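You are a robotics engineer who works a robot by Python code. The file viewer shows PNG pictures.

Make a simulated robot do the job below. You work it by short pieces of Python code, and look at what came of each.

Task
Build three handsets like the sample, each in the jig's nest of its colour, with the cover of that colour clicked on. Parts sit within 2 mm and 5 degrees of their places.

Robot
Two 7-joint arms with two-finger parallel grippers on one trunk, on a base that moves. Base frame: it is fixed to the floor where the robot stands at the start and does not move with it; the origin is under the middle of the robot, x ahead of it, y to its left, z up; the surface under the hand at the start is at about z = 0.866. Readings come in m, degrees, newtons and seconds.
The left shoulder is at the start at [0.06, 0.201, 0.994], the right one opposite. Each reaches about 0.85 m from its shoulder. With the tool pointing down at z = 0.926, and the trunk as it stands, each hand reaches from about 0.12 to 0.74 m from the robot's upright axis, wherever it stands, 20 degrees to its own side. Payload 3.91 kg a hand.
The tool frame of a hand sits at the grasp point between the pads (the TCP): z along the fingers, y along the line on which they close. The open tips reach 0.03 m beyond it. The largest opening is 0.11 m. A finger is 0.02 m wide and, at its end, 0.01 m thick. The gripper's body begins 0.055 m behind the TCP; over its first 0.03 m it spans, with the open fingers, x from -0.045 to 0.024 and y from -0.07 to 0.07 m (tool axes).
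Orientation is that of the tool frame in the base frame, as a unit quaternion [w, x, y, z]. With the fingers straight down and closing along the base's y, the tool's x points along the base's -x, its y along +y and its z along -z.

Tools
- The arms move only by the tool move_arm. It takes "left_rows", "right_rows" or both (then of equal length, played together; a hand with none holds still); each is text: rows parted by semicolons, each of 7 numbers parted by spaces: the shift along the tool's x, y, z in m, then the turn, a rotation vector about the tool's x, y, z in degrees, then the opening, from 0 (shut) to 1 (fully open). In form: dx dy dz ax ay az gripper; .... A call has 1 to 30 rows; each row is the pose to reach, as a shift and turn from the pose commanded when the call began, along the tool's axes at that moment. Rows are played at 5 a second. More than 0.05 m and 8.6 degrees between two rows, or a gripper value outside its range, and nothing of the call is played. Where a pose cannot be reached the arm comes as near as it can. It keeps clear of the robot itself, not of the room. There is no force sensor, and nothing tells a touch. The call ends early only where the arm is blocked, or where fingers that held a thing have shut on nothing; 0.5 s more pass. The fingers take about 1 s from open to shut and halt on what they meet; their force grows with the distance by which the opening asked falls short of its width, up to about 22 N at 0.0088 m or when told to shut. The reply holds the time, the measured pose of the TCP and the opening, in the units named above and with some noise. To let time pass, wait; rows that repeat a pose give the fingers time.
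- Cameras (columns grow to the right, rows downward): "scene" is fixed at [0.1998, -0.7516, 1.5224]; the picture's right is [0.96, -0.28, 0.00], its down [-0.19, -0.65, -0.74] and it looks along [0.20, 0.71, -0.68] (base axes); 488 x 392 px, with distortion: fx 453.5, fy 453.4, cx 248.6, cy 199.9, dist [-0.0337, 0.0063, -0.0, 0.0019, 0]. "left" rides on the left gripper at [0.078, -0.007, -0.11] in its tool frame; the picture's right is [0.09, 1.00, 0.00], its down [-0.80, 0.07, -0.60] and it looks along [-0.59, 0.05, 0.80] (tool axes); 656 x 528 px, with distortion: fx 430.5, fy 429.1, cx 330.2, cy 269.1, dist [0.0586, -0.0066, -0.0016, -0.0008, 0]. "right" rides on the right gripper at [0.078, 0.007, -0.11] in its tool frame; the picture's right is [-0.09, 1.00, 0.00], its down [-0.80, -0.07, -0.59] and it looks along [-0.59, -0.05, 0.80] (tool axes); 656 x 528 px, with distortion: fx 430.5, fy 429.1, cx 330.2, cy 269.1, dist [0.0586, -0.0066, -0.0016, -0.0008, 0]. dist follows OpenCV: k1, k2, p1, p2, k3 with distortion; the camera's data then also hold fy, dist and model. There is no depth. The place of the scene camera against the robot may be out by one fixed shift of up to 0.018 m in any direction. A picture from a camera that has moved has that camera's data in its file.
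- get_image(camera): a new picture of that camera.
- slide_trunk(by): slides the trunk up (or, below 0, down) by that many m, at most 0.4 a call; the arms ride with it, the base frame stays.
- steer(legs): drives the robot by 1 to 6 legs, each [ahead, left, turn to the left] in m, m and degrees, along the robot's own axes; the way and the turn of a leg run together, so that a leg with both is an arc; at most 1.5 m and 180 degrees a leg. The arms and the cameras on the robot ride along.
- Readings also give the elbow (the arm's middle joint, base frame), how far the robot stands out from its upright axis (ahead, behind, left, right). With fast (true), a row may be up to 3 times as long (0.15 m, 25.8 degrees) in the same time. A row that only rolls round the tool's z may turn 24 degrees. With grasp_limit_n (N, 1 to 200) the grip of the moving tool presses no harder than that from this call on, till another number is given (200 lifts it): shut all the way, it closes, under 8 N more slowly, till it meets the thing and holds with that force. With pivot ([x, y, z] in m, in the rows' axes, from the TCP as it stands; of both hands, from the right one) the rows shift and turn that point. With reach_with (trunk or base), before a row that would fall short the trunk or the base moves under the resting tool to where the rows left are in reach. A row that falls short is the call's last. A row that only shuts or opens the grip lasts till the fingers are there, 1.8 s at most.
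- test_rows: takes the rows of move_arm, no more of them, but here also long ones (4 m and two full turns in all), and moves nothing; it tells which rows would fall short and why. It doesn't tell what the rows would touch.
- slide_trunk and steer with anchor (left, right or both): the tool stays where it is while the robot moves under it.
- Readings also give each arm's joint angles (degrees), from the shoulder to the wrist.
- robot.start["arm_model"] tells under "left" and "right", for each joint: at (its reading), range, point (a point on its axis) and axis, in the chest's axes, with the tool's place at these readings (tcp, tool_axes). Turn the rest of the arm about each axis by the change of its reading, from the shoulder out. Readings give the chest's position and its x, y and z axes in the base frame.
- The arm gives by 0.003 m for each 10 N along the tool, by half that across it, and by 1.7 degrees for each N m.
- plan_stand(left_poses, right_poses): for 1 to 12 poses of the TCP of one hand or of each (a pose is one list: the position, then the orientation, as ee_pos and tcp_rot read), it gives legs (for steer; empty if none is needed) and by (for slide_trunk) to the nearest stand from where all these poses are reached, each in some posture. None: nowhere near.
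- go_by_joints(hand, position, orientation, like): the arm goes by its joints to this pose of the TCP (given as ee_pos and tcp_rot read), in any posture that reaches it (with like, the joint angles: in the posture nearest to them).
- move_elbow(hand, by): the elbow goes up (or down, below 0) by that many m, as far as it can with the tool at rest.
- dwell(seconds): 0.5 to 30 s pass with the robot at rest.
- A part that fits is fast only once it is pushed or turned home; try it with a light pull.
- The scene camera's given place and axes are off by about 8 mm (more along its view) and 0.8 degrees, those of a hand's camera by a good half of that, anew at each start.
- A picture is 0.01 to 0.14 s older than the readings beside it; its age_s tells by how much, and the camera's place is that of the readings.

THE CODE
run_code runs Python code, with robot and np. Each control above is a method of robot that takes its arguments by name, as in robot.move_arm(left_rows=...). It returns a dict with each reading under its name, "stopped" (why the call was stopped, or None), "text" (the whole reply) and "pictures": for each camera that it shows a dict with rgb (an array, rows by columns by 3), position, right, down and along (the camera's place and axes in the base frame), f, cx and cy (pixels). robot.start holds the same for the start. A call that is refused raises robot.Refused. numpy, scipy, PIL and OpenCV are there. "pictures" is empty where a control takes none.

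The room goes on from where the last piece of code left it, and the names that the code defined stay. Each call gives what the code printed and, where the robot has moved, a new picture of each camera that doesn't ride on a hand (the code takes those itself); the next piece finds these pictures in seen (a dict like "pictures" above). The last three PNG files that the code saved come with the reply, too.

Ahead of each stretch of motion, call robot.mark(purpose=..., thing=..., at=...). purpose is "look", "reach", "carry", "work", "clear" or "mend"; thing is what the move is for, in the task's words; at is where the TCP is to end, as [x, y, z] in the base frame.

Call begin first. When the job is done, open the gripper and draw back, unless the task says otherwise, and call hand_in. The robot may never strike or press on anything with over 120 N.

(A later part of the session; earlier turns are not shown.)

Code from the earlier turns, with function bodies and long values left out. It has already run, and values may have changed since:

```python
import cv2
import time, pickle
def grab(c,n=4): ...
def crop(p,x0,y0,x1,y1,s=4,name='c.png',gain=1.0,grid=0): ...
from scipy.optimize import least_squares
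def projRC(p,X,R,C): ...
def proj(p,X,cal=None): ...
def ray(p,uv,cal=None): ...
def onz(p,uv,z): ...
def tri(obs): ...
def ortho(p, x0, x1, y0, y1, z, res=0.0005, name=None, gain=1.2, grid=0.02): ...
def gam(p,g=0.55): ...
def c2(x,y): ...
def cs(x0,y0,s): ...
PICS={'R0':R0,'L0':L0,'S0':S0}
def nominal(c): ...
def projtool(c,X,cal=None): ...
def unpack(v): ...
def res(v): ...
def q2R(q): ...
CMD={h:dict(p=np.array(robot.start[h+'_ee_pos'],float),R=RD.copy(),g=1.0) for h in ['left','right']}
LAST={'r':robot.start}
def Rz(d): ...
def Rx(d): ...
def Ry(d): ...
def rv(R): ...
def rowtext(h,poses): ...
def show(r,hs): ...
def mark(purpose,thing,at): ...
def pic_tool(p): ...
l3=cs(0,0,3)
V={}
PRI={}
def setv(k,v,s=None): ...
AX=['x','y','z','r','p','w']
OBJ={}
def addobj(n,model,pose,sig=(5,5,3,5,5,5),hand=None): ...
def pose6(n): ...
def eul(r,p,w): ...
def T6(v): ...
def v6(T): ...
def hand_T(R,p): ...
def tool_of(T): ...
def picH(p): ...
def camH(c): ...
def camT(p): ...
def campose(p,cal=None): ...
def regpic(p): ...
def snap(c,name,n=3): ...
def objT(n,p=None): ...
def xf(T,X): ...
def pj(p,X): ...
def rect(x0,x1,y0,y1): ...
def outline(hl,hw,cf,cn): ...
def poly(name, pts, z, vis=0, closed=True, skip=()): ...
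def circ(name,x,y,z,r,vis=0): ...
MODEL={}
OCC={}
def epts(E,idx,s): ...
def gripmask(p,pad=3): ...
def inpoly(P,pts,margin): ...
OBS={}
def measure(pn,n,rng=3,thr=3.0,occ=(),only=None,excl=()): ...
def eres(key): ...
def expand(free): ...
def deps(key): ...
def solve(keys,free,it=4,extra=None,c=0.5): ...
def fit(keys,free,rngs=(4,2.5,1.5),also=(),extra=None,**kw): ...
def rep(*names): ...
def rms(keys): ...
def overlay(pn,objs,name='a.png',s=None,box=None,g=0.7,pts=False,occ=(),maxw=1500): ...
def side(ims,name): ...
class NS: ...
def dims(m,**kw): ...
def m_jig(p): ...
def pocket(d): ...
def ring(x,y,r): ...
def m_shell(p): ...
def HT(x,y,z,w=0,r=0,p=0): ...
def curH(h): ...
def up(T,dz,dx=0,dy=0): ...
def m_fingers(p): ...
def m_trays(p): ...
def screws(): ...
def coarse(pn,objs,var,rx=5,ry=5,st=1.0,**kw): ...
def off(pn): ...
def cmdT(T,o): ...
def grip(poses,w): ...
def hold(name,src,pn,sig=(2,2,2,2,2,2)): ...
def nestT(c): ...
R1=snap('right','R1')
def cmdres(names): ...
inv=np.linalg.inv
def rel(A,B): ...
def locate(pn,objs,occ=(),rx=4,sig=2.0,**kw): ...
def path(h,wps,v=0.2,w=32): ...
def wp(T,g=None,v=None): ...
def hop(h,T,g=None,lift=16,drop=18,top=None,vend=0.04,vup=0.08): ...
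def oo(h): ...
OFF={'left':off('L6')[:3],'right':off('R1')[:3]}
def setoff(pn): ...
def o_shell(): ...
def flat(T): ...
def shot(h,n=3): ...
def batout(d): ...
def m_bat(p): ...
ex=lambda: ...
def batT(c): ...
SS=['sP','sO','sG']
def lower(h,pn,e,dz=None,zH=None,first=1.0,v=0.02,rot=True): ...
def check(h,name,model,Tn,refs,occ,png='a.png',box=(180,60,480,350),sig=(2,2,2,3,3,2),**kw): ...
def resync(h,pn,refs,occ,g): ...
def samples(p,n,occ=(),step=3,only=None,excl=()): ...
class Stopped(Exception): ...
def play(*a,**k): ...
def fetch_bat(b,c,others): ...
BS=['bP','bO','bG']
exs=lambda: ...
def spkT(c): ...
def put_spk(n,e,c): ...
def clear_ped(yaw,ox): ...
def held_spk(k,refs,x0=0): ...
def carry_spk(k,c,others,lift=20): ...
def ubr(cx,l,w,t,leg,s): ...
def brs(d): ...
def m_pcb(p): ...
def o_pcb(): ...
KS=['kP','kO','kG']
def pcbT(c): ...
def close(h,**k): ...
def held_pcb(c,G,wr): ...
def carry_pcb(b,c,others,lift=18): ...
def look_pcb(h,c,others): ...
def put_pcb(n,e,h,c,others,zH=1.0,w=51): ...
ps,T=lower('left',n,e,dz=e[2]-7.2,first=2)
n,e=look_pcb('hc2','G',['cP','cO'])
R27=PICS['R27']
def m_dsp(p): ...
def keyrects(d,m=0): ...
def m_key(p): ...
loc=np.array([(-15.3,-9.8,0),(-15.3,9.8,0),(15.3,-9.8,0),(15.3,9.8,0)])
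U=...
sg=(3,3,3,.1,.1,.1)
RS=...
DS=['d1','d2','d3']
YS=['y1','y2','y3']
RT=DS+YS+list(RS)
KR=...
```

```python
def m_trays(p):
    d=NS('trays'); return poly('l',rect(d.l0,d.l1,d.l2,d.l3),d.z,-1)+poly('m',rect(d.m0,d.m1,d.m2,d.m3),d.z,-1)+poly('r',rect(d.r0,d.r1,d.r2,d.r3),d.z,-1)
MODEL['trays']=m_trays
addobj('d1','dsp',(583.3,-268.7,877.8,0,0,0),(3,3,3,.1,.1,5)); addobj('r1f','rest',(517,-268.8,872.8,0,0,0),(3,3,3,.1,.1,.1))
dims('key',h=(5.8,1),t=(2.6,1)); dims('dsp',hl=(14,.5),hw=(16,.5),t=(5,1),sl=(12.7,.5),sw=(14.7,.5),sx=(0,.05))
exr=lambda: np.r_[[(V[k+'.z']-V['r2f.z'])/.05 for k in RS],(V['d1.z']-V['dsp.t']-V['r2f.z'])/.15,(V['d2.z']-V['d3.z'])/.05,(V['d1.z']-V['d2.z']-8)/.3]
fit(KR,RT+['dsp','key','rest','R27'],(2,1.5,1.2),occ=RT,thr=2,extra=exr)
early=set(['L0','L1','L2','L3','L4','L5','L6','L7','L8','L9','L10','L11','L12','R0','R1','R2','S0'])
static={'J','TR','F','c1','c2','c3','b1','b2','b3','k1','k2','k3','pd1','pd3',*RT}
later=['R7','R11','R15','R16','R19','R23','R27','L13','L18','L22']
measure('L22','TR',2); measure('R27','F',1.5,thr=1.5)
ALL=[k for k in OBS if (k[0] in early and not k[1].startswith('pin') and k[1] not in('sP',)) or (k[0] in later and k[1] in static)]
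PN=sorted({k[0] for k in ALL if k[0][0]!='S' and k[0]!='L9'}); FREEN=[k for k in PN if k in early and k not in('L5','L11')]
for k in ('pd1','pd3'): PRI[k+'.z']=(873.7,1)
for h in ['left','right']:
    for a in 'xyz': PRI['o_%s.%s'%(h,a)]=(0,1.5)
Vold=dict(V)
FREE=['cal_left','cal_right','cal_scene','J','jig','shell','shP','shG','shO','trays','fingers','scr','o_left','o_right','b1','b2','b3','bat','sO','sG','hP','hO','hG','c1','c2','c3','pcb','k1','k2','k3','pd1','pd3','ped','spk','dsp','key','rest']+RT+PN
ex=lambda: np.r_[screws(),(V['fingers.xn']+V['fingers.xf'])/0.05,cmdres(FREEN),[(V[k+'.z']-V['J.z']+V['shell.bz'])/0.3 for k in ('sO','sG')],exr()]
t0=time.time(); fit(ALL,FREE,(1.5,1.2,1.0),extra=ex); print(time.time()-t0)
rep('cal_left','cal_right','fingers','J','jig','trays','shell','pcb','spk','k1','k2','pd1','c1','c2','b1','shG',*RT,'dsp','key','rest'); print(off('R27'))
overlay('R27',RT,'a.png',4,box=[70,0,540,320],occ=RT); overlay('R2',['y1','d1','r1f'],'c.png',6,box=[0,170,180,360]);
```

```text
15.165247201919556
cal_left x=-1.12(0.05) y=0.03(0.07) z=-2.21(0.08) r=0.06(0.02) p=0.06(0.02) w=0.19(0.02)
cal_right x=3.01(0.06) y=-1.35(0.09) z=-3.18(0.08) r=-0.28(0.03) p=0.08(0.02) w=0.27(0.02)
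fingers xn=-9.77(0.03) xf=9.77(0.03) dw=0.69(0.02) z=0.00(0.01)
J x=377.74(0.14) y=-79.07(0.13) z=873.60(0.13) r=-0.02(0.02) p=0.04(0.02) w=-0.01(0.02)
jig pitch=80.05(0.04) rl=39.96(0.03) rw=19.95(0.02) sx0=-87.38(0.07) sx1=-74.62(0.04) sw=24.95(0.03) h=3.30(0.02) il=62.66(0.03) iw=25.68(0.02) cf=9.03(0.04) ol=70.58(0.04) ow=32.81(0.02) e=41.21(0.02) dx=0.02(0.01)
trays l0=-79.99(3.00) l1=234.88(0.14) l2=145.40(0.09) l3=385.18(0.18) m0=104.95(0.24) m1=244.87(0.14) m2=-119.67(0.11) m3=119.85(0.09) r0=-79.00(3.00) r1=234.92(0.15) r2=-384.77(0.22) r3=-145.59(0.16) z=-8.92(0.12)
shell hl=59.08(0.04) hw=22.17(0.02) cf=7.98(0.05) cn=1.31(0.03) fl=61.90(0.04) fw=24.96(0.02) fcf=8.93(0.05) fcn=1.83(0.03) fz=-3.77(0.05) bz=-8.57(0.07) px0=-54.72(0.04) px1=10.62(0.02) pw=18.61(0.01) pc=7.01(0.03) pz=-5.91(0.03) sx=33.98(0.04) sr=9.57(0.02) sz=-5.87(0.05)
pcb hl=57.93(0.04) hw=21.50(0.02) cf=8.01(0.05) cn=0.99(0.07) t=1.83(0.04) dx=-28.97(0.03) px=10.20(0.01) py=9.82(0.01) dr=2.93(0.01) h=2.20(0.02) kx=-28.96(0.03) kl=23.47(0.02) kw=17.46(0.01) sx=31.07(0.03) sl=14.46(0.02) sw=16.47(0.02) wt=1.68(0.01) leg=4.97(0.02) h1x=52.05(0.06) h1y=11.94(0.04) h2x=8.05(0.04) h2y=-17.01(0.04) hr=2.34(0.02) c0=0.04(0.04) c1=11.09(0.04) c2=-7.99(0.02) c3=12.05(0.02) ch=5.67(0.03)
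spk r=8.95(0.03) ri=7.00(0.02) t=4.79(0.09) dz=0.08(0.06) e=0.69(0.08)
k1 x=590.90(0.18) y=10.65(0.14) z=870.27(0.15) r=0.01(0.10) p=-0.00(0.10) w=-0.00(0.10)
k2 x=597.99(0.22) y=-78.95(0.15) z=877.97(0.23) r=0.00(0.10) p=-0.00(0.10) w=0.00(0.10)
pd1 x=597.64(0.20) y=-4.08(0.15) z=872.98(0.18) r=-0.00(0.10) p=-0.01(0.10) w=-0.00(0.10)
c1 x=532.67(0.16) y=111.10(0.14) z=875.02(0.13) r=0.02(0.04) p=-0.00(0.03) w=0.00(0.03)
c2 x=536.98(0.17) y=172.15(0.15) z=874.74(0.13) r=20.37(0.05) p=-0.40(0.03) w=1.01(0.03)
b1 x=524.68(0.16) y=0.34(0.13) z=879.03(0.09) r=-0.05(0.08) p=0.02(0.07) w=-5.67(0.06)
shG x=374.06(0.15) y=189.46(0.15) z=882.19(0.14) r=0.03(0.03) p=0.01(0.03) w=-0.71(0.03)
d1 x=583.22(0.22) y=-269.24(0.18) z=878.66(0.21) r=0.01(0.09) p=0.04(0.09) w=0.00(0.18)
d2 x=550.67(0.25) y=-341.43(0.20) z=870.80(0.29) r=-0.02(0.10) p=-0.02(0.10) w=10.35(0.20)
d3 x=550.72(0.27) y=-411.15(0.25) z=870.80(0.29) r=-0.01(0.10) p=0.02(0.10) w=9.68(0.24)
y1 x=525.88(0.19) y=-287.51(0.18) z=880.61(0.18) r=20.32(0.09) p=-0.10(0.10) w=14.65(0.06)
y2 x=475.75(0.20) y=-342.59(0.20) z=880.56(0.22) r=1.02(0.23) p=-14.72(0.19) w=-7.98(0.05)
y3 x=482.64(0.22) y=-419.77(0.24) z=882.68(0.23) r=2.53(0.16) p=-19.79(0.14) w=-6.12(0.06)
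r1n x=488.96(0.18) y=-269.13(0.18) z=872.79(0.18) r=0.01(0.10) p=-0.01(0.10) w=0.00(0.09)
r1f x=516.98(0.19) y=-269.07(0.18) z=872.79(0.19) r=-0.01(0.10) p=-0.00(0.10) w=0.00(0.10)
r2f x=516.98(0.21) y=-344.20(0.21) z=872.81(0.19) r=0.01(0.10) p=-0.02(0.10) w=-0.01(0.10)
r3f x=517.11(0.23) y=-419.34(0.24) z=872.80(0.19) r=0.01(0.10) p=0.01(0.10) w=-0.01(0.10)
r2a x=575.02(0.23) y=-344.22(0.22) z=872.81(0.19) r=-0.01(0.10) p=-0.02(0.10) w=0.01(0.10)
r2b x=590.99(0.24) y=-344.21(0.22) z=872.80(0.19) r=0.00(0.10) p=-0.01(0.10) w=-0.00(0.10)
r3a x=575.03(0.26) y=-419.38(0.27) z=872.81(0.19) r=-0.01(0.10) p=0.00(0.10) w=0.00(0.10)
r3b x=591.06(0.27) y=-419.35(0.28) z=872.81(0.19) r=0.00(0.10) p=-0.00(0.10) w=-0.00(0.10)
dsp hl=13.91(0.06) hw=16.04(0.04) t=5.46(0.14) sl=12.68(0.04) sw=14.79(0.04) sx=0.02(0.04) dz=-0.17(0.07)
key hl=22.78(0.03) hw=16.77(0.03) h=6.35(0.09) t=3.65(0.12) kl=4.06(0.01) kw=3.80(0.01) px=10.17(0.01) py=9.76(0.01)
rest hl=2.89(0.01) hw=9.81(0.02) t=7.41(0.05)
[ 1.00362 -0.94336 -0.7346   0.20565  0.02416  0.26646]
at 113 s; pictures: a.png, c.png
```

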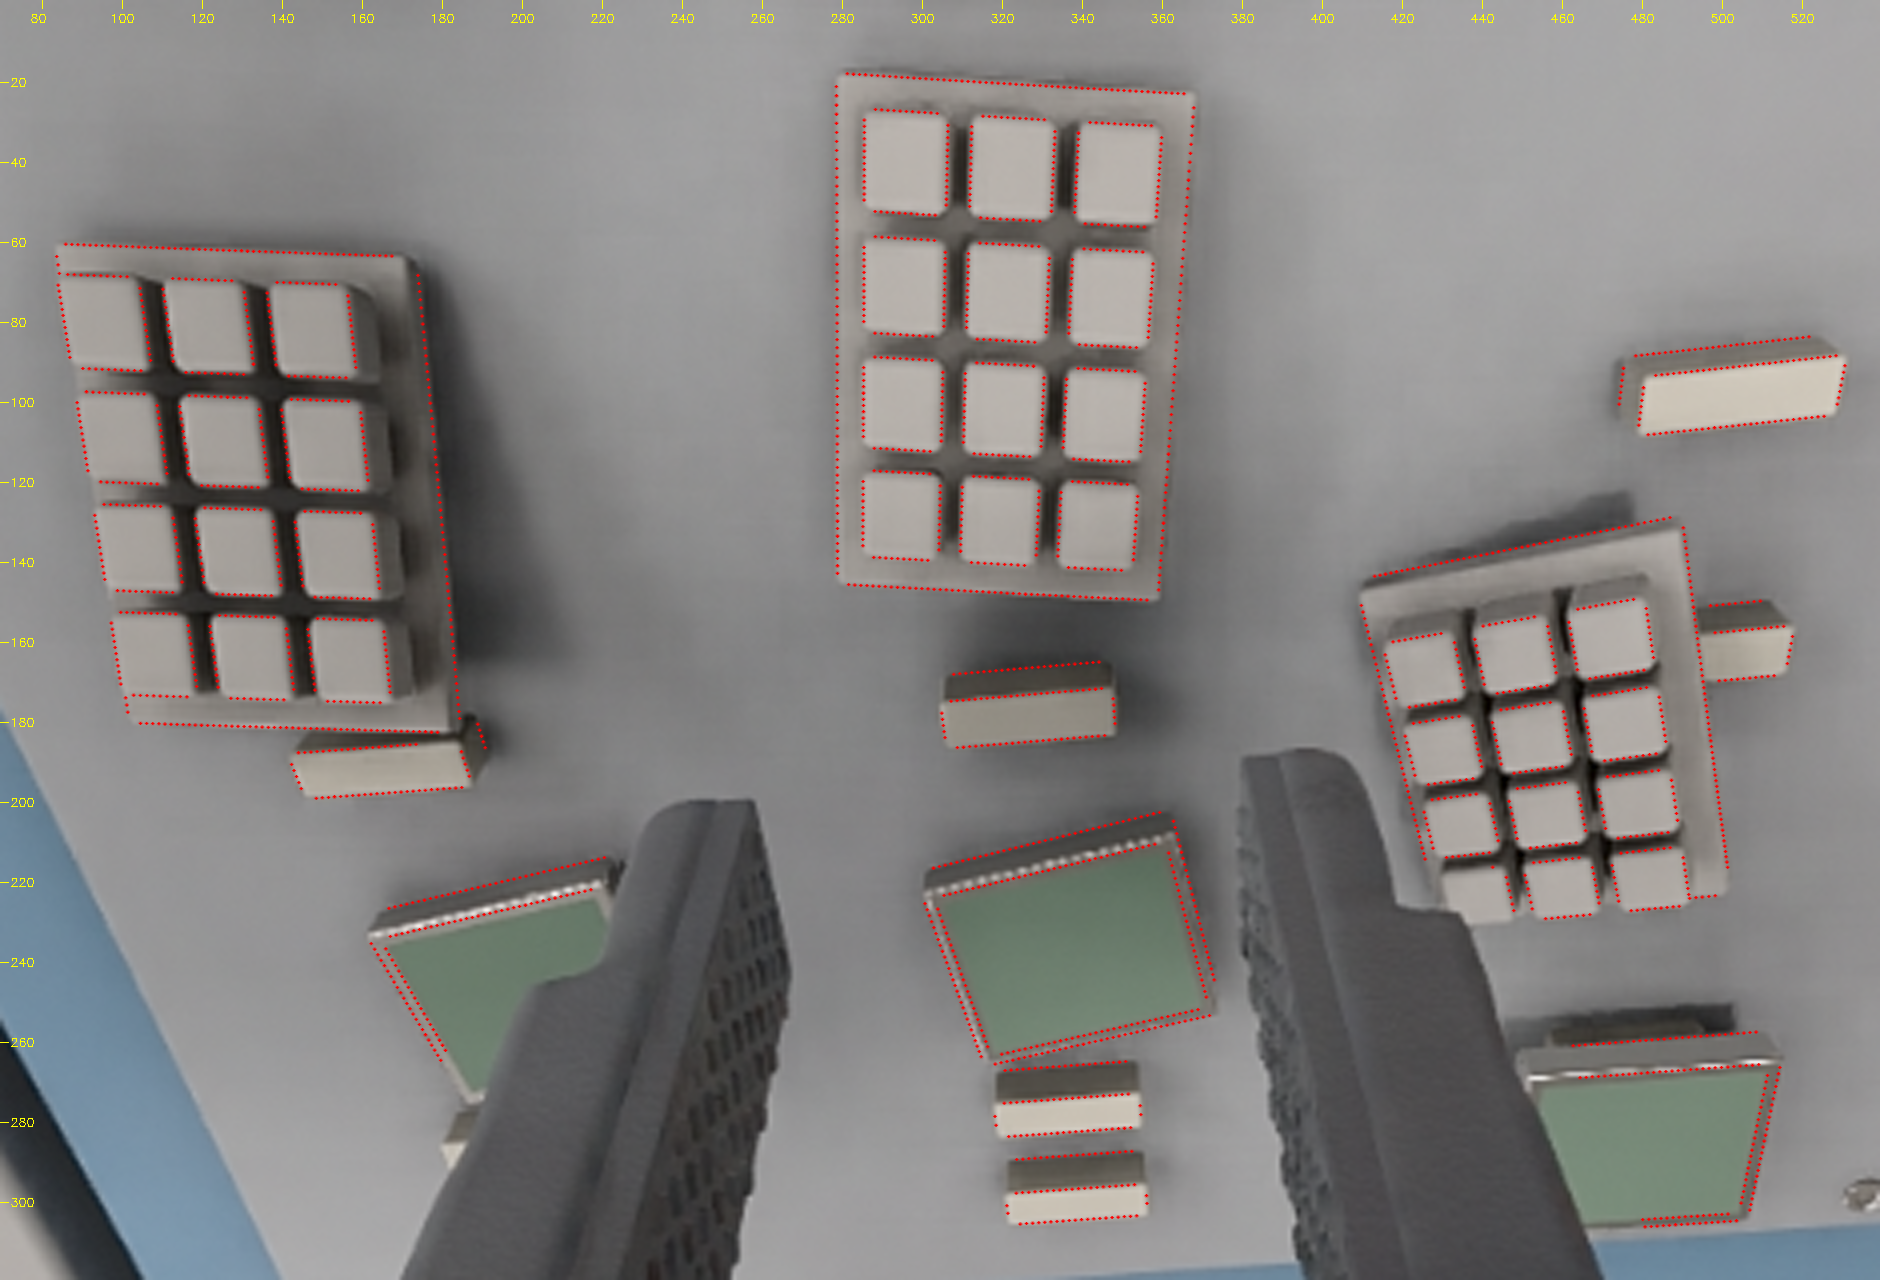

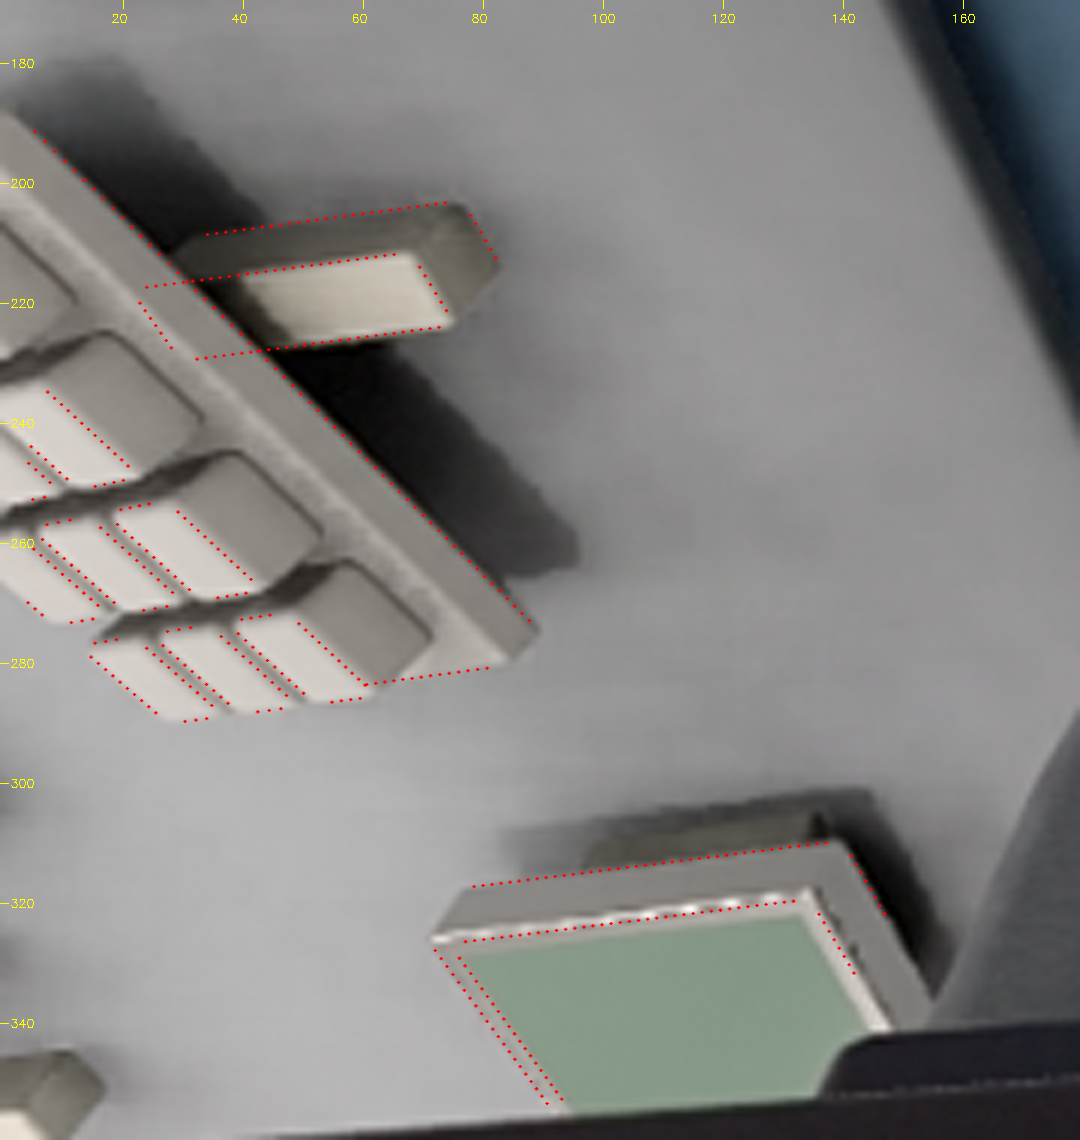

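```python
D=T6(pose6('J'))@inv(T6([Vold['J.'+a] for a in AX]))
CS=['cP','cO','cG']
for o in ['sP']+CS+BS+KS:
    for a,x in zip(AX,v6(D@T6(pose6(o)))): V[o+'.'+a]=x; PRI[o+'.'+a]=(x,PRI[o+'.'+a][1])
for o in CS: setv(o+'.r',0,.03); setv(o+'.p',0.04,.03)
KK=[k for k in OBS if k[0] in('L17','L20','L21','L25','L26','L27') and k[1] in CS+['J']]
fit(KK,CS+['L17','L20','L21','L25','L26','L27'],(1.5,1.2)); rep(*CS,*SS)
setoff('R27'); setoff('L27')
def dspT(c): return objT('c'+c)@HT(V['pcb.sx'],0,5.6)
def keyT(c): return objT('c'+c)@HT(V['pcb.kx'],0,V['key.h']+V['key.t'])
GD=HT(0,0,-2.3)
Tg=flat(objT('d2'))@GD; T=cmdT(Tg,OFF['right'])
c=curH('left')
lp=path('left',[wp(up(c,16),None,0.08),wp(up(c,70,10,110),70),wp(HT(410,260,1000),110)])
rp=path('right',[wp(up(T,20),43,0.08),wp(up(T,8),43,0.04)])
mark('reach','display',tool_of(T)[0])
play(left=lp,right=rp)
ONT=list(RT)
n=shot('right'); locate(n,ONT+['TR'],rx=2,occ=ONT); setoff(n)
KN=[(n,o) for o in ONT+['TR']]
fit(KR+KN,RT+['dsp','key',n],(1.2,1.0),occ=RT,thr=2,extra=exr); KR+=KN; rep('d1','d2','d3','dsp','key','y1'); setoff(n)
Tg=flat(objT('d2'))@GD; print(rel(Tg,picH(PICS[n])))
overlay(n,ONT,'a.png',3,box=[40,40,620,350],occ=ONT); overlay(n,['d2'],'b.png',9,pts=True);
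```

```text
cP x=378.58(0.02) y=-159.88(0.02) z=884.02(0.04) r=0.03(0.03) p=0.05(0.02) w=0.06(0.01)
cO x=377.37(0.02) y=-78.54(0.01) z=883.95(0.03) r=0.02(0.02) p=0.04(0.02) w=-0.01(0.01)
cG x=377.47(0.03) y=1.12(0.02) z=883.94(0.08) r=0.00(0.03) p=0.03(0.03) w=0.37(0.03)
sP x=378.06(0.04) y=-159.44(0.02) z=882.30(0.03) r=-0.00(0.02) p=-0.00(0.02) w=0.06(0.06)
sO x=377.93(0.14) y=-79.22(0.13) z=882.29(0.14) r=0.01(0.03) p=-0.00(0.03) w=0.07(0.04)
sG x=377.41(0.15) y=0.93(0.13) z=882.29(0.19) r=0.00(0.03) p=0.01(0.03) w=0.27(0.05)
left t 116.2 cmd [0.41 0.26 1.03] err mm [-0.4  1.2  0.4] rot [-0.23  0.23 -0.23] w 0.1098 stopped None
right t 116.2 cmd [ 0.5497 -0.3405  0.9072] err mm [-0.4 -1.3 -1.6] rot [ 0.25 -0.21 -0.14] w 0.0428 stopped None
R28 off [ 0.49 -0.95 -1.16  0.15 -0.2  -0.19] H [ 550.16 -341.44  876.08    0.15   -0.2    10.15] sd [0.01 0.01 0.01 0.01 0.02 0.01]
{('R28', 'd1'): (86, 0.16), ('R28', 'd2'): (144, 0.29), ('R28', 'd3'): (178, 0.48), ('R28', 'y1'): (401, 0.19), ('R28', 'y2'): (217, 0.24), ('R28', 'y3'): (162, 0.39), ('R28', 'r1n'): (75, 0.14), ('R28', 'r1f'): (19, 0.08), ('R28', 'r2f'): (61, 0.09), ('R28', 'r3f'): (57, 0.09), ('R28', 'r2a'): (45, 0.15), ('R28', 'r2b'): (41, 0.12), ('R28', 'r3a'): (51, 0.19), ('R28', 'r3b'): (49, 0.16), ('R28', 'TR'): (55, 0.07)}
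d1 x=583.22(0.05) y=-269.19(0.03) z=878.70(0.06) r=-0.04(0.08) p=0.01(0.09) w=-0.10(0.15)
d2 x=550.53(0.09) y=-341.40(0.03) z=870.95(0.15) r=-0.02(0.10) p=-0.00(0.09) w=10.04(0.14)
d3 x=550.55(0.09) y=-411.07(0.06) z=870.95(0.15) r=-0.01(0.09) p=0.00(0.09) w=9.73(0.14)
dsp hl=13.91(0.04) hw=16.02(0.03) t=5.45(0.11) sl=12.68(0.02) sw=14.89(0.02) sx=-0.03(0.03) dz=-0.29(0.06)
key hl=22.78(0.02) hw=16.81(0.02) h=6.42(0.07) t=3.61(0.10) kl=4.07(0.00) kw=3.82(0.00) px=10.18(0.00) py=9.75(0.01)
y1 x=525.89(0.01) y=-287.53(0.01) z=880.59(0.02) r=20.42(0.07) p=-0.13(0.07) w=14.63(0.03)
[-0.36  0.02  7.42  0.16 -0.19  0.12]
at 116 s; pictures: scene, a.png, b.png
```

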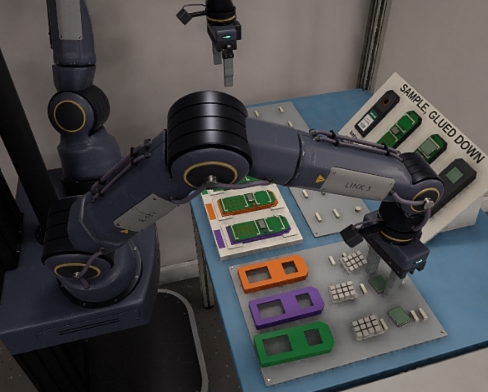

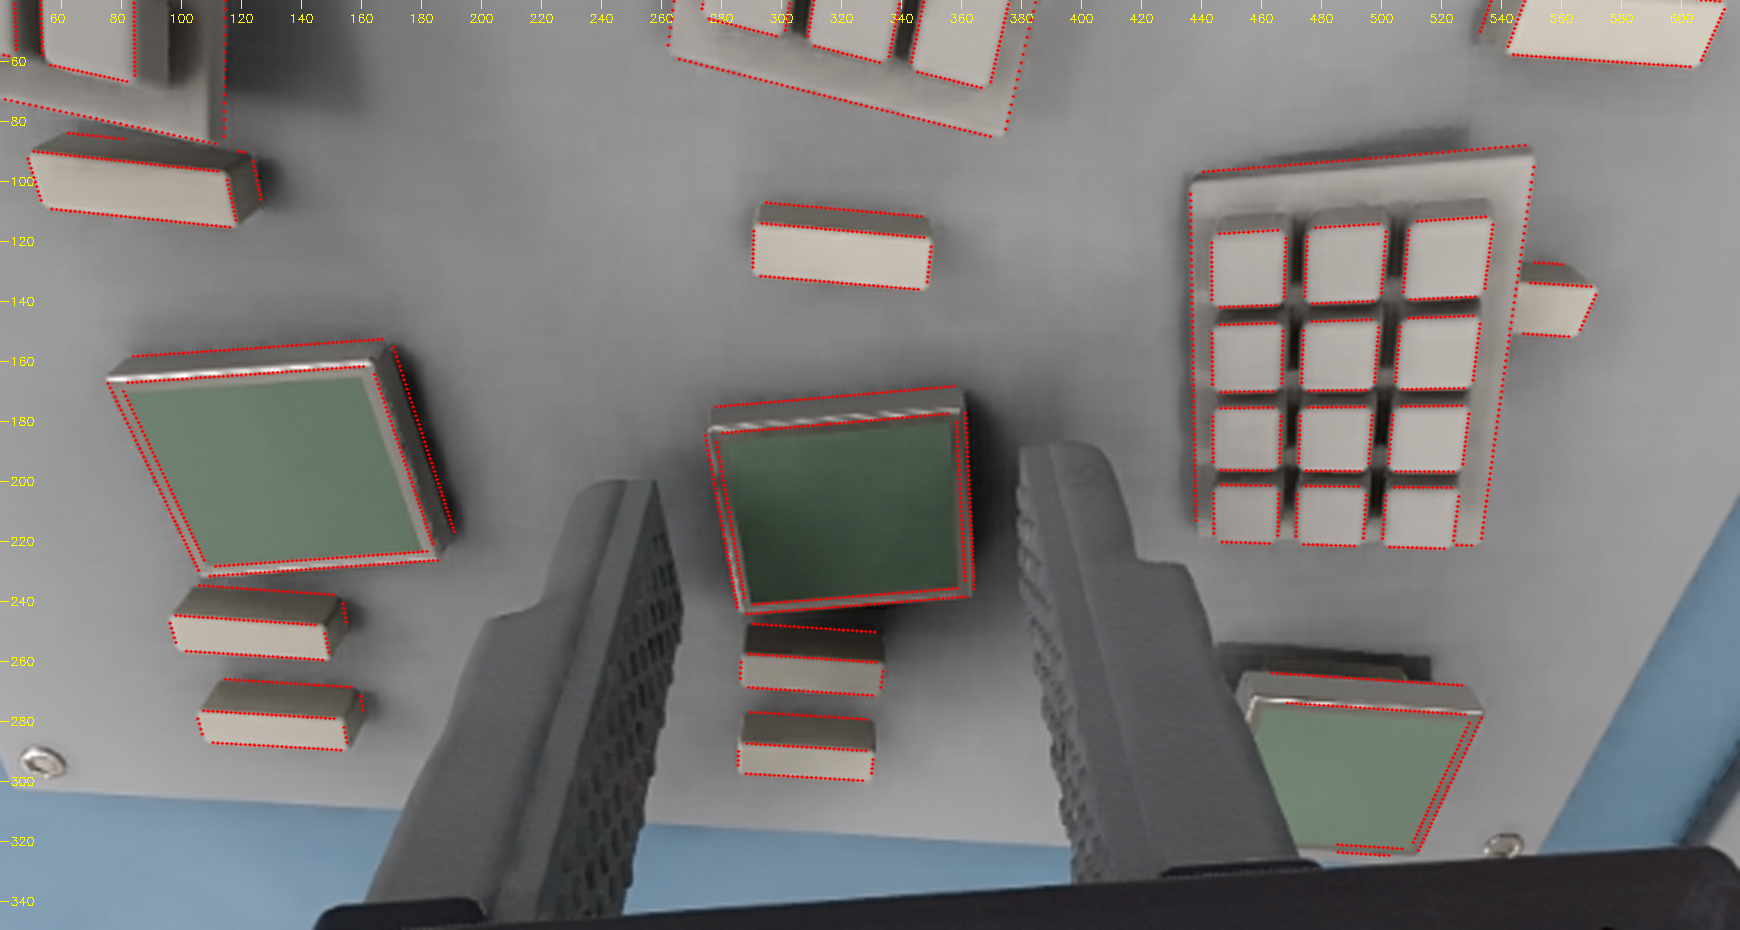

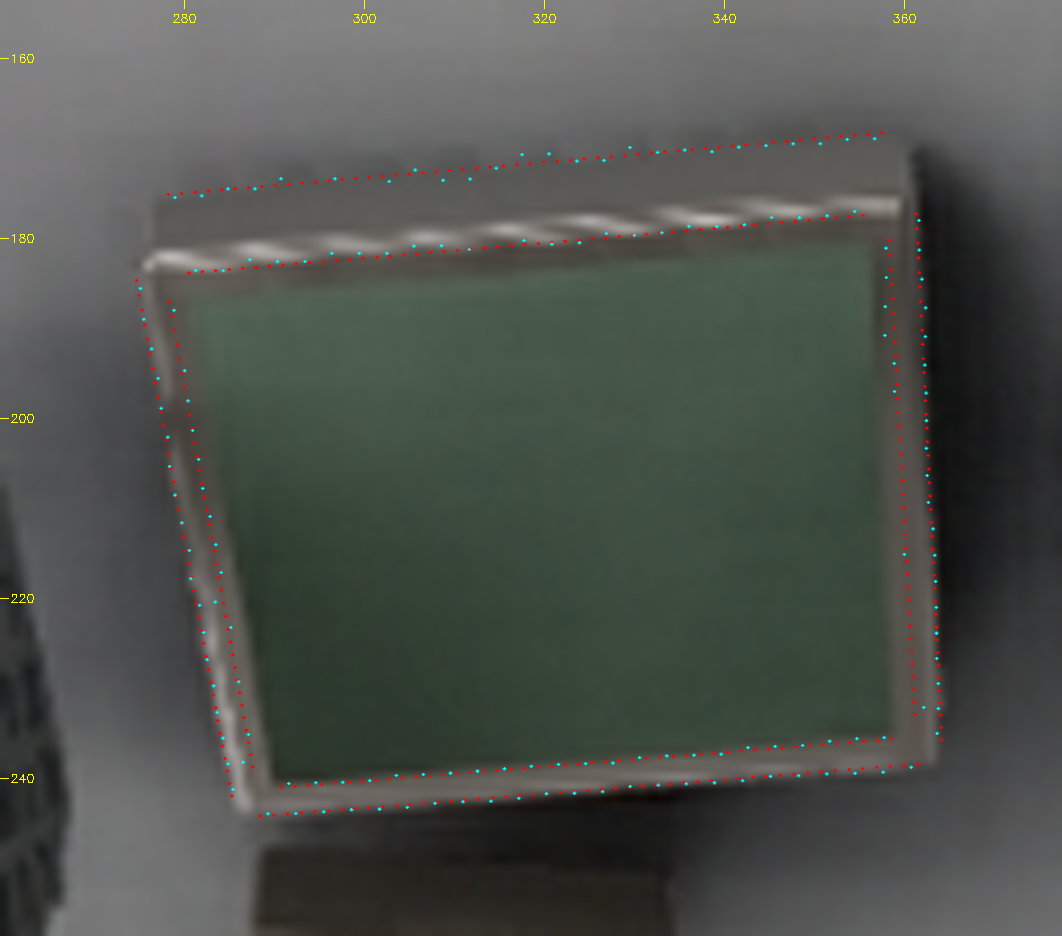

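```python
from scipy.ndimage import spline_filter
_measure=measure
def measure(pn,n,rng=3,thr=3.0,occ=(),only=None,excl=()):
    if OBJ[n]['model']!='dsp': return _measure(pn,n,rng,thr,occ,only,excl)
    p=PICS[pn]; keep=p.get('spl')
    if 'splg' not in p: p['splg']=[spline_filter(cv2.GaussianBlur((p['rgb'][...,1]-p['rgb'][...,0]).astype(float)*3,(0,0),0.5),3).astype(np.float32)]
    p['spl']=p['splg']
    try: return _measure(pn,n,rng,3.0,occ,['s'],excl)
    finally:
        if keep is None: p.pop('spl')
        else: p['spl']=keep
dims('dsp',hl=(14,.01),hw=(16,.01),sl=(12.2,.5),sw=(14.2,.5),sx=(0,.01),dz=(0.05,.01),t=(5.5,1))
KD=[k for k in KR if k[1] in DS]
fit(KD,DS+['dsp'],(2.5,1.5,1.2),occ=RT,extra=exr); rep(*DS,'dsp'); rms(KD)
side([overlay(n,['d2'],None,6,pts=True),overlay(n,['d3'],None,6,pts=True)],'b.png')
side([overlay('R2',['d1'],None,6,pts=True),overlay(n,['d1'],None,6,pts=True)],'a.png')
```

```text
d1 x=582.98(0.06) y=-269.06(0.03) z=879.43(0.05) r=0.06(0.09) p=0.01(0.09) w=0.02(0.21)
d2 x=550.53(0.10) y=-341.39(0.03) z=871.50(0.15) r=0.00(0.10) p=-0.01(0.10) w=10.03(0.17)
d3 x=550.67(0.10) y=-411.37(0.07) z=871.50(0.15) r=0.02(0.09) p=0.02(0.10) w=9.70(0.18)
dsp hl=14.00(0.01) hw=16.00(0.01) t=6.60(0.16) sl=11.93(0.02) sw=13.96(0.02) sx=-0.00(0.01) dz=0.05(0.01)
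{('R27', 'd1'): (31, 0.09), ('R27', 'd2'): (56, 0.09), ('R27', 'd3'): (25, 0.05), ('R1', 'd1'): (34, 0.12), ('R1', 'd2'): (36, 0.06), ('R1', 'd3'): (35, 0.09), ('R0', 'd1'): (16, 0.22), ('R0', 'd2'): (16, 0.17), ('R0', 'd3'): (18, 0.31), ('R2', 'd1'): (30, 0.07), ('R28', 'd1'): (41, 0.07), ('R28', 'd2'): (76, 0.1), ('R28', 'd3'): (85, 0.09)}
at 116 s; pictures: b.png, a.png
```

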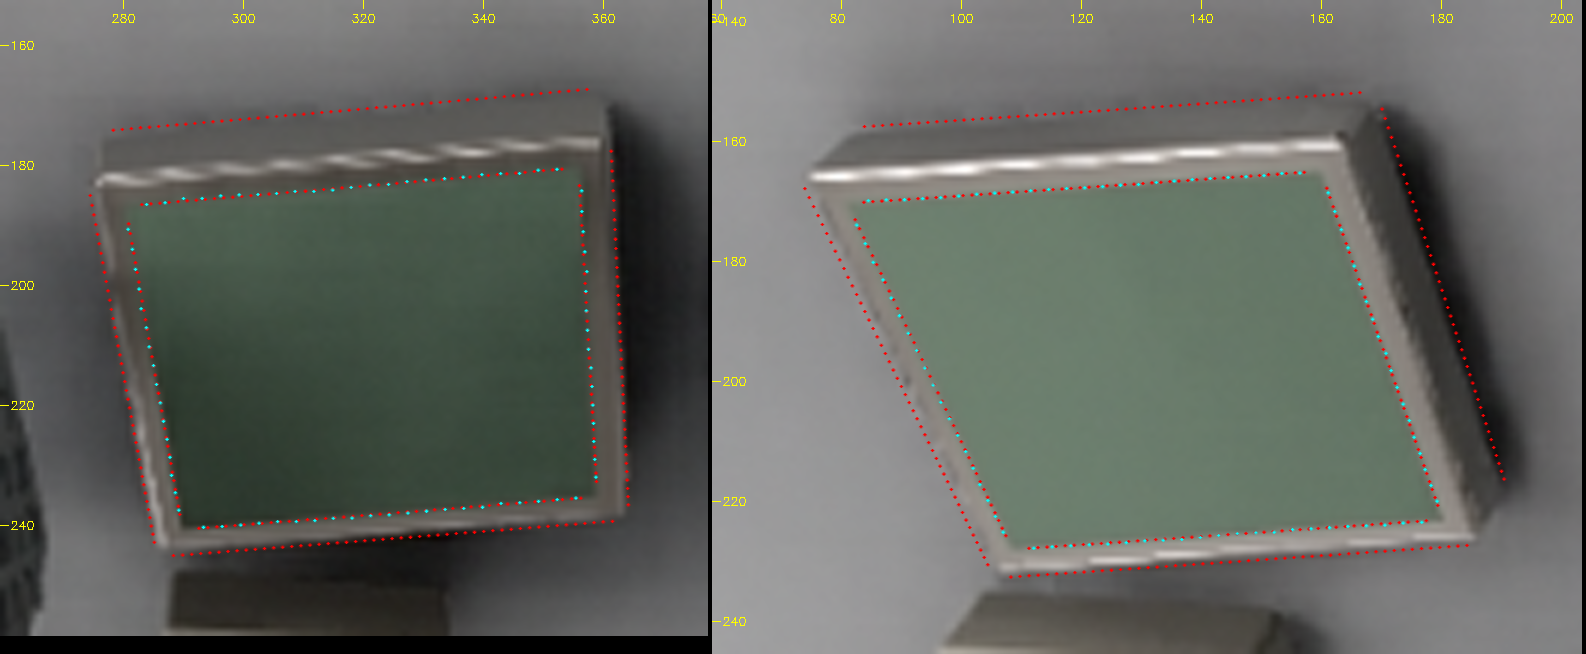

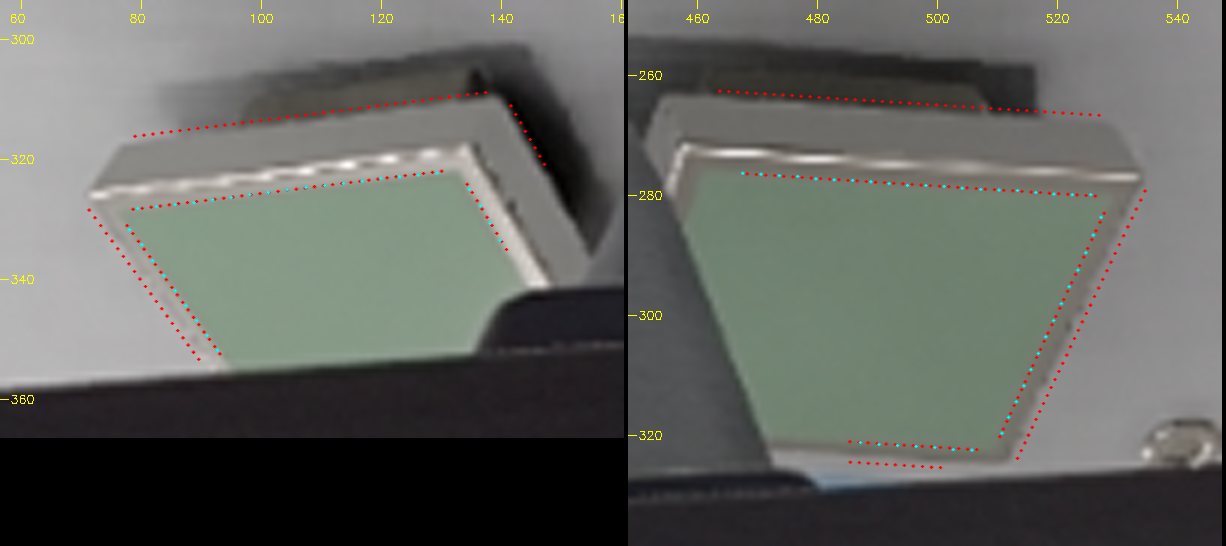

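```python
setv('dsp.t',6.1,.1)
def dspT(c): return objT('c'+c)@HT(V['pcb.sx'],0,V['dsp.t'])
GD=HT(0,0,-2.6); PLACED=[]
def held(o,G,wr,zsig=.2):
    h='h'+o; ONT.remove(o); n=shot('right'); locate(n,ONT+['TR'],rx=0,occ=ONT+[o]); setoff(n)
    g=rel(picH(PICS[n]),objT(o)); addobj(h,OBJ[o]['model'],(g[0],0,g[2],0,g[4],0),(1.5,.2,zsig,1,1.5,1),hand=True)
    fit([(n,h)],[h],(3,2,1.2),thr=2); print('expected',g); rep(h); rms([(n,h)])
    overlay(n,[h],'b.png',5,box=[230,120,410,290],g=0.6); e=rel(inv(G),T6(pose6(h)))
    assert wr[0]<LAST['r']['right_grip_width']*1000<wr[1] and abs(e[2])<1.0 and max(abs(e[3:]))<2.5
def look(h,c,place,png='a.png'):
    n=shot('right'); oc=[h]+SS+CS+PLACED; locate(n,['J']+CS,occ=oc,rx=2); setoff(n)
    b=pose6('c'+c); fit([(n,'c'+c)],['c'+c+':xyw'],(1.5,1.2),thr=2); print('board moved',(pose6('c'+c)-b).round(2))
    fit([(n,h)],[h],(2,1.2),thr=2); rep(h); e=rel(place(c),objT(h,PICS[n])); print('error',e)
    if png: overlay(n,[h,'c'+c],png,5,box=[220,100,420,310],occ=oc,g=0.6)
    return n,e
def carry(o,c,place,thing,above=5.5,lift=22,top=915):
    h='h'+o; Hh=T6(pose6(h)); v=pose6(h)
    if max(abs(v[3:5]))<0.5: Hh=flat(Hh)
    T=cmdT(flat(place(c))@inv(Hh),[0.0,0.1,-0.5])
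    mark('carry',thing,tool_of(T)[0])
    play(right=hop('right',up(T,above),lift=lift,drop=14,top=top))
    return look(h,c,place)
T=cmdT(flat(objT('d2'))@GD,OFF['right'])
mark('reach','display',tool_of(T)[0])
play(right=grip(path('right',[wp(T,39,0.02)]),0),grasp_limit_n=12)
held('d2',GD,(30.5,32.5))
n,e=carry('d2','G',dspT,'display')
```

```text
right t 117.7 cmd [ 0.55   -0.3404  0.9001] err mm [ 1.3 -0.6 -1.4] rot [ 0.35 -0.08  0.07] w 0.0315 stopped None
R29 off [ 0.29 -0.39 -1.25  0.23 -0.04  0.1 ] H [ 550.32 -340.83  868.82    0.23   -0.04   10.13] sd [0.01 0.01 0.01 0.01 0.02 0.01]
{('R29', 'd1'): (39, 0.1), ('R29', 'd3'): (88, 0.08), ('R29', 'y1'): (424, 0.19), ('R29', 'y2'): (238, 0.2), ('R29', 'y3'): (146, 0.46), ('R29', 'r1n'): (79, 0.16), ('R29', 'r1f'): (19, 0.13), ('R29', 'r2f'): (63, 0.13), ('R29', 'r3f'): (63, 0.09), ('R29', 'r2a'): (42, 0.13), ('R29', 'r2b'): (43, 0.17), ('R29', 'r3a'): (50, 0.15), ('R29', 'r3b'): (49, 0.11), ('R29', 'TR'): (46, 0.11)}
expected [ 0.11 -0.58  2.68 -0.23  0.03 -0.1 ]
hd2 x=0.11(0.12) y=0.03(0.05) z=2.66(0.19) r=-0.01(0.59) p=-0.10(0.37) w=-0.14(0.28)
{('R29', 'hd2'): (65, 0.09)}
right t 121.2 cmd [0.4084 0.0012 0.9234] err mm [0.2 0.8 0.7] rot [ 0.12 -0.11  0.18] w 0.0314 stopped None
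R30 off [ 0.31  0.55 -0.21  0.08 -0.06  0.22] H [408.75   1.73 893.15   0.08  -0.06   0.72] sd [0.02 0.01 0.05 0.02 0.02 0.01]
{('R30', 'J'): (167, 0.16), ('R30', 'cO'): (585, 0.14), ('R30', 'cG'): (462, 0.15)}
board moved [ 0.   -0.01  0.    0.    0.   -0.06]
hd2 x=0.07(0.12) y=0.03(0.05) z=2.69(0.19) r=-0.04(0.60) p=-0.04(0.37) w=-0.21(0.29)
error [ 0.27  0.48  5.82  0.03 -0.13  0.2 ]
at 121 s; pictures: scene, b.png, a.png
```

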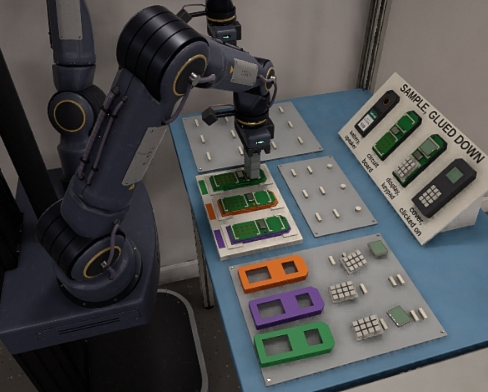

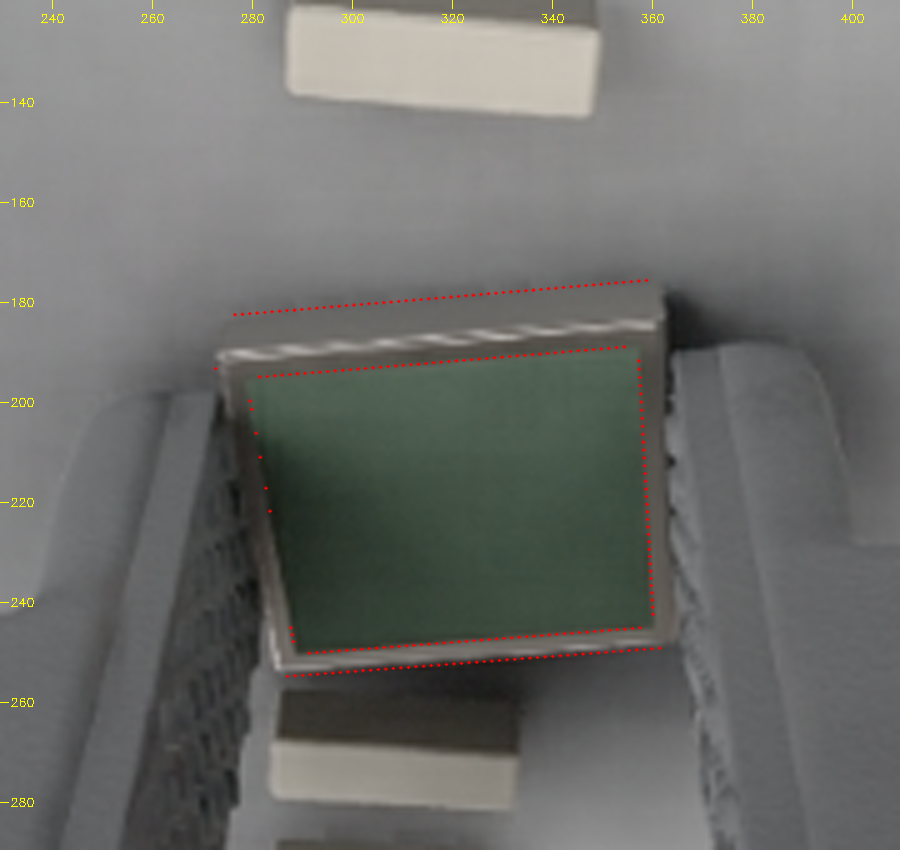

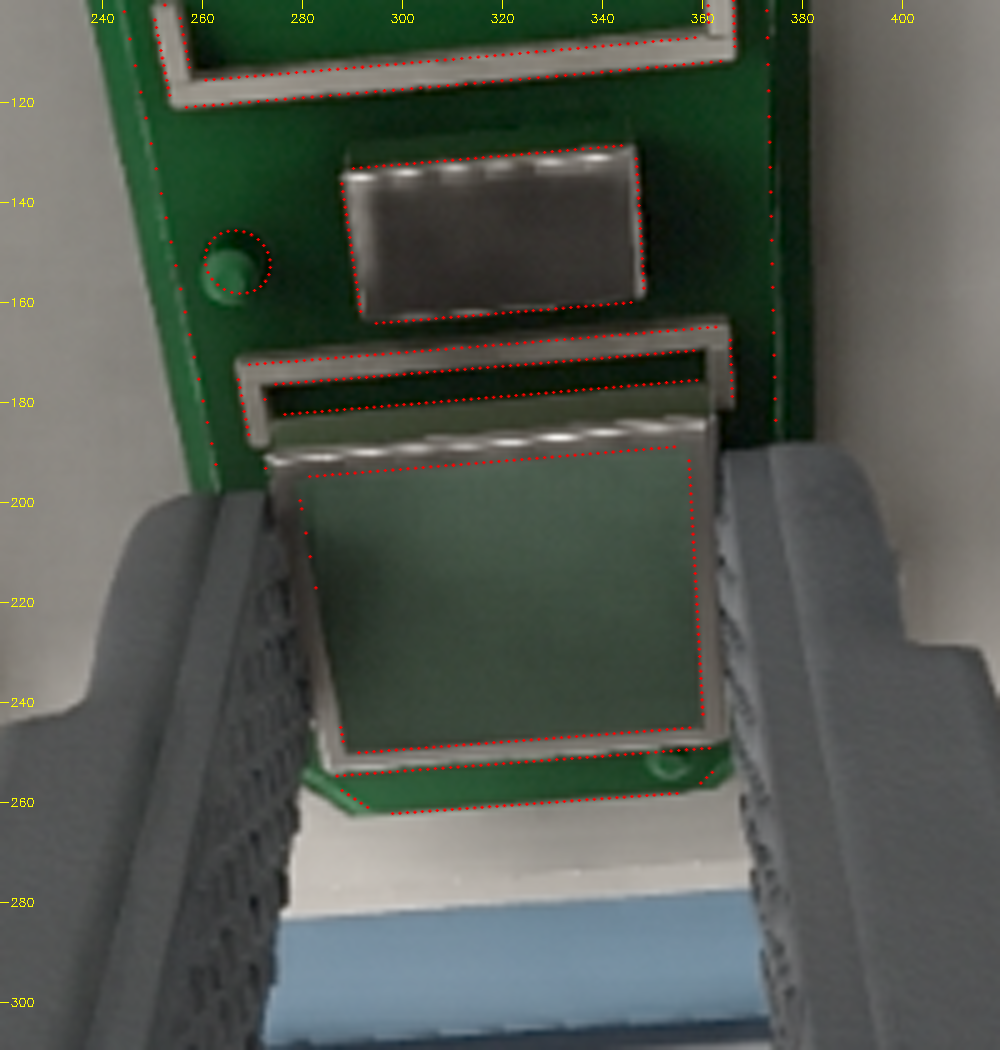

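```python
def insert(n,e,o,c,place,thing,name,w):
    h='h'+o
    for i in range(3):
        if max(abs(e[:2]))<0.3 and abs(e[5])<0.45 and e[2]<4.2: break
        dz=max(0,e[2]-2.9); ps,T=lower('right',n,e,dz=dz,first=dz/2); play(right=path('right',[wp(T,None,0.012)]))
        n,e=look(h,c,place,None)
        if max(abs(e[:2]))<0.42 and abs(e[5])<0.6: break
    else: raise RuntimeError('not centred')
    ps,T=lower('right',n,e*0.8,dz=e[2]-0.35,first=0.4,v=0.008,rot=False)
    mark('carry',thing,tool_of(T)[0])
    play(right=ps)
    n,e=look(h,c,place); assert e[2]<1.3 and max(abs(e[3:5]))<1.6 and max(abs(e[:2]))<0.8
    play(right=[(CMD['right']['p'],CMD['right']['R'],w/110)])
    n=shot('right'); addobj(name,OBJ[o]['model'],v6(place(c)),(1,1,1.5,3,3,2)); PLACED.append(name); oc=SS+CS+PLACED
    locate(n,['J']+CS,occ=oc,rx=0); setoff(n); fit([(n,'c'+c)],['c'+c+':xyw'],(1.5,1.2),thr=2)
    fit([(n,name)],[name],(3,2,1.2),thr=2); e=rel(place(c),objT(name)); print('SEAT',name,e); rms([(n,name)])
    overlay(n,[name],'c.png',5,box=[220,100,420,310],g=0.6)
    assert abs(e[2])<0.9 and max(abs(e[3:5]))<1.6
insert(n,e,'d2','G',dspT,'display','dG',40)
```

```text
right t 121.9 cmd [0.4082 0.0007 0.9204] err mm [0.5 1.3 0.6] rot [ 0.12 -0.11  0.18] w 0.0314 stopped None
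R31 off [-0.01  0.87 -0.1   0.08 -0.13  0.21] H [408.16   1.57 890.35   0.08  -0.13   0.72] sd [0.02 0.01 0.04 0.02 0.02 0.01]
{('R31', 'J'): (168, 0.16), ('R31', 'cO'): (586, 0.13), ('R31', 'cG'): (448, 0.14)}
board moved [0. 0. 0. 0. 0. 0.]
hd2 x=0.10(0.12) y=0.01(0.05) z=2.65(0.19) r=0.20(0.60) p=-0.14(0.38) w=-0.02(0.30)
error [-0.29  0.3   2.97  0.28 -0.31  0.39]
right t 122.8 cmd [0.4084 0.0005 0.9178] err mm [-1.   1.2  0.1] rot [ 0.12 -0.11  0.18] w 0.0314 stopped None
R32 off [ 0.17  0.3   0.01  0.13 -0.12  0.19] H [408.57   0.76 887.84   0.13  -0.12   0.69] sd [0.02 0.01 0.04 0.02 0.02 0.01]
{('R32', 'J'): (164, 0.21), ('R32', 'cO'): (582, 0.14), ('R32', 'cG'): (482, 0.16)}
board moved [-0.01  0.01  0.    0.    0.   -0.01]
hd2 x=0.08(0.12) y=0.03(0.05) z=2.67(0.19) r=0.31(0.59) p=-0.16(0.36) w=0.05(0.29)
error [ 0.11 -0.5   0.48  0.44 -0.31  0.44]
right t 123.7 cmd [0.4084 0.0005 0.9178] err mm [ 0.6 -0.5 -1.1] rot [ 0.   -0.11  0.18] w 0.0402 stopped None
R33 off [-0.25  0.16 -0.69  0.05 -0.03  0.2 ] H [408.15   0.62 887.14   0.05  -0.03   0.7 ] sd [0.02 0.01 0.04 0.02 0.02 0.01]
{('R33', 'J'): (155, 0.21), ('R33', 'cO'): (585, 0.14), ('R33', 'cG'): (502, 0.14)}
SEAT dG [-0.36 -0.41  0.18 -0.05 -0.01  0.19]
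{('R33', 'dG'): (80, 0.09)}
at 124 s; pictures: scene, a.png, c.png
```

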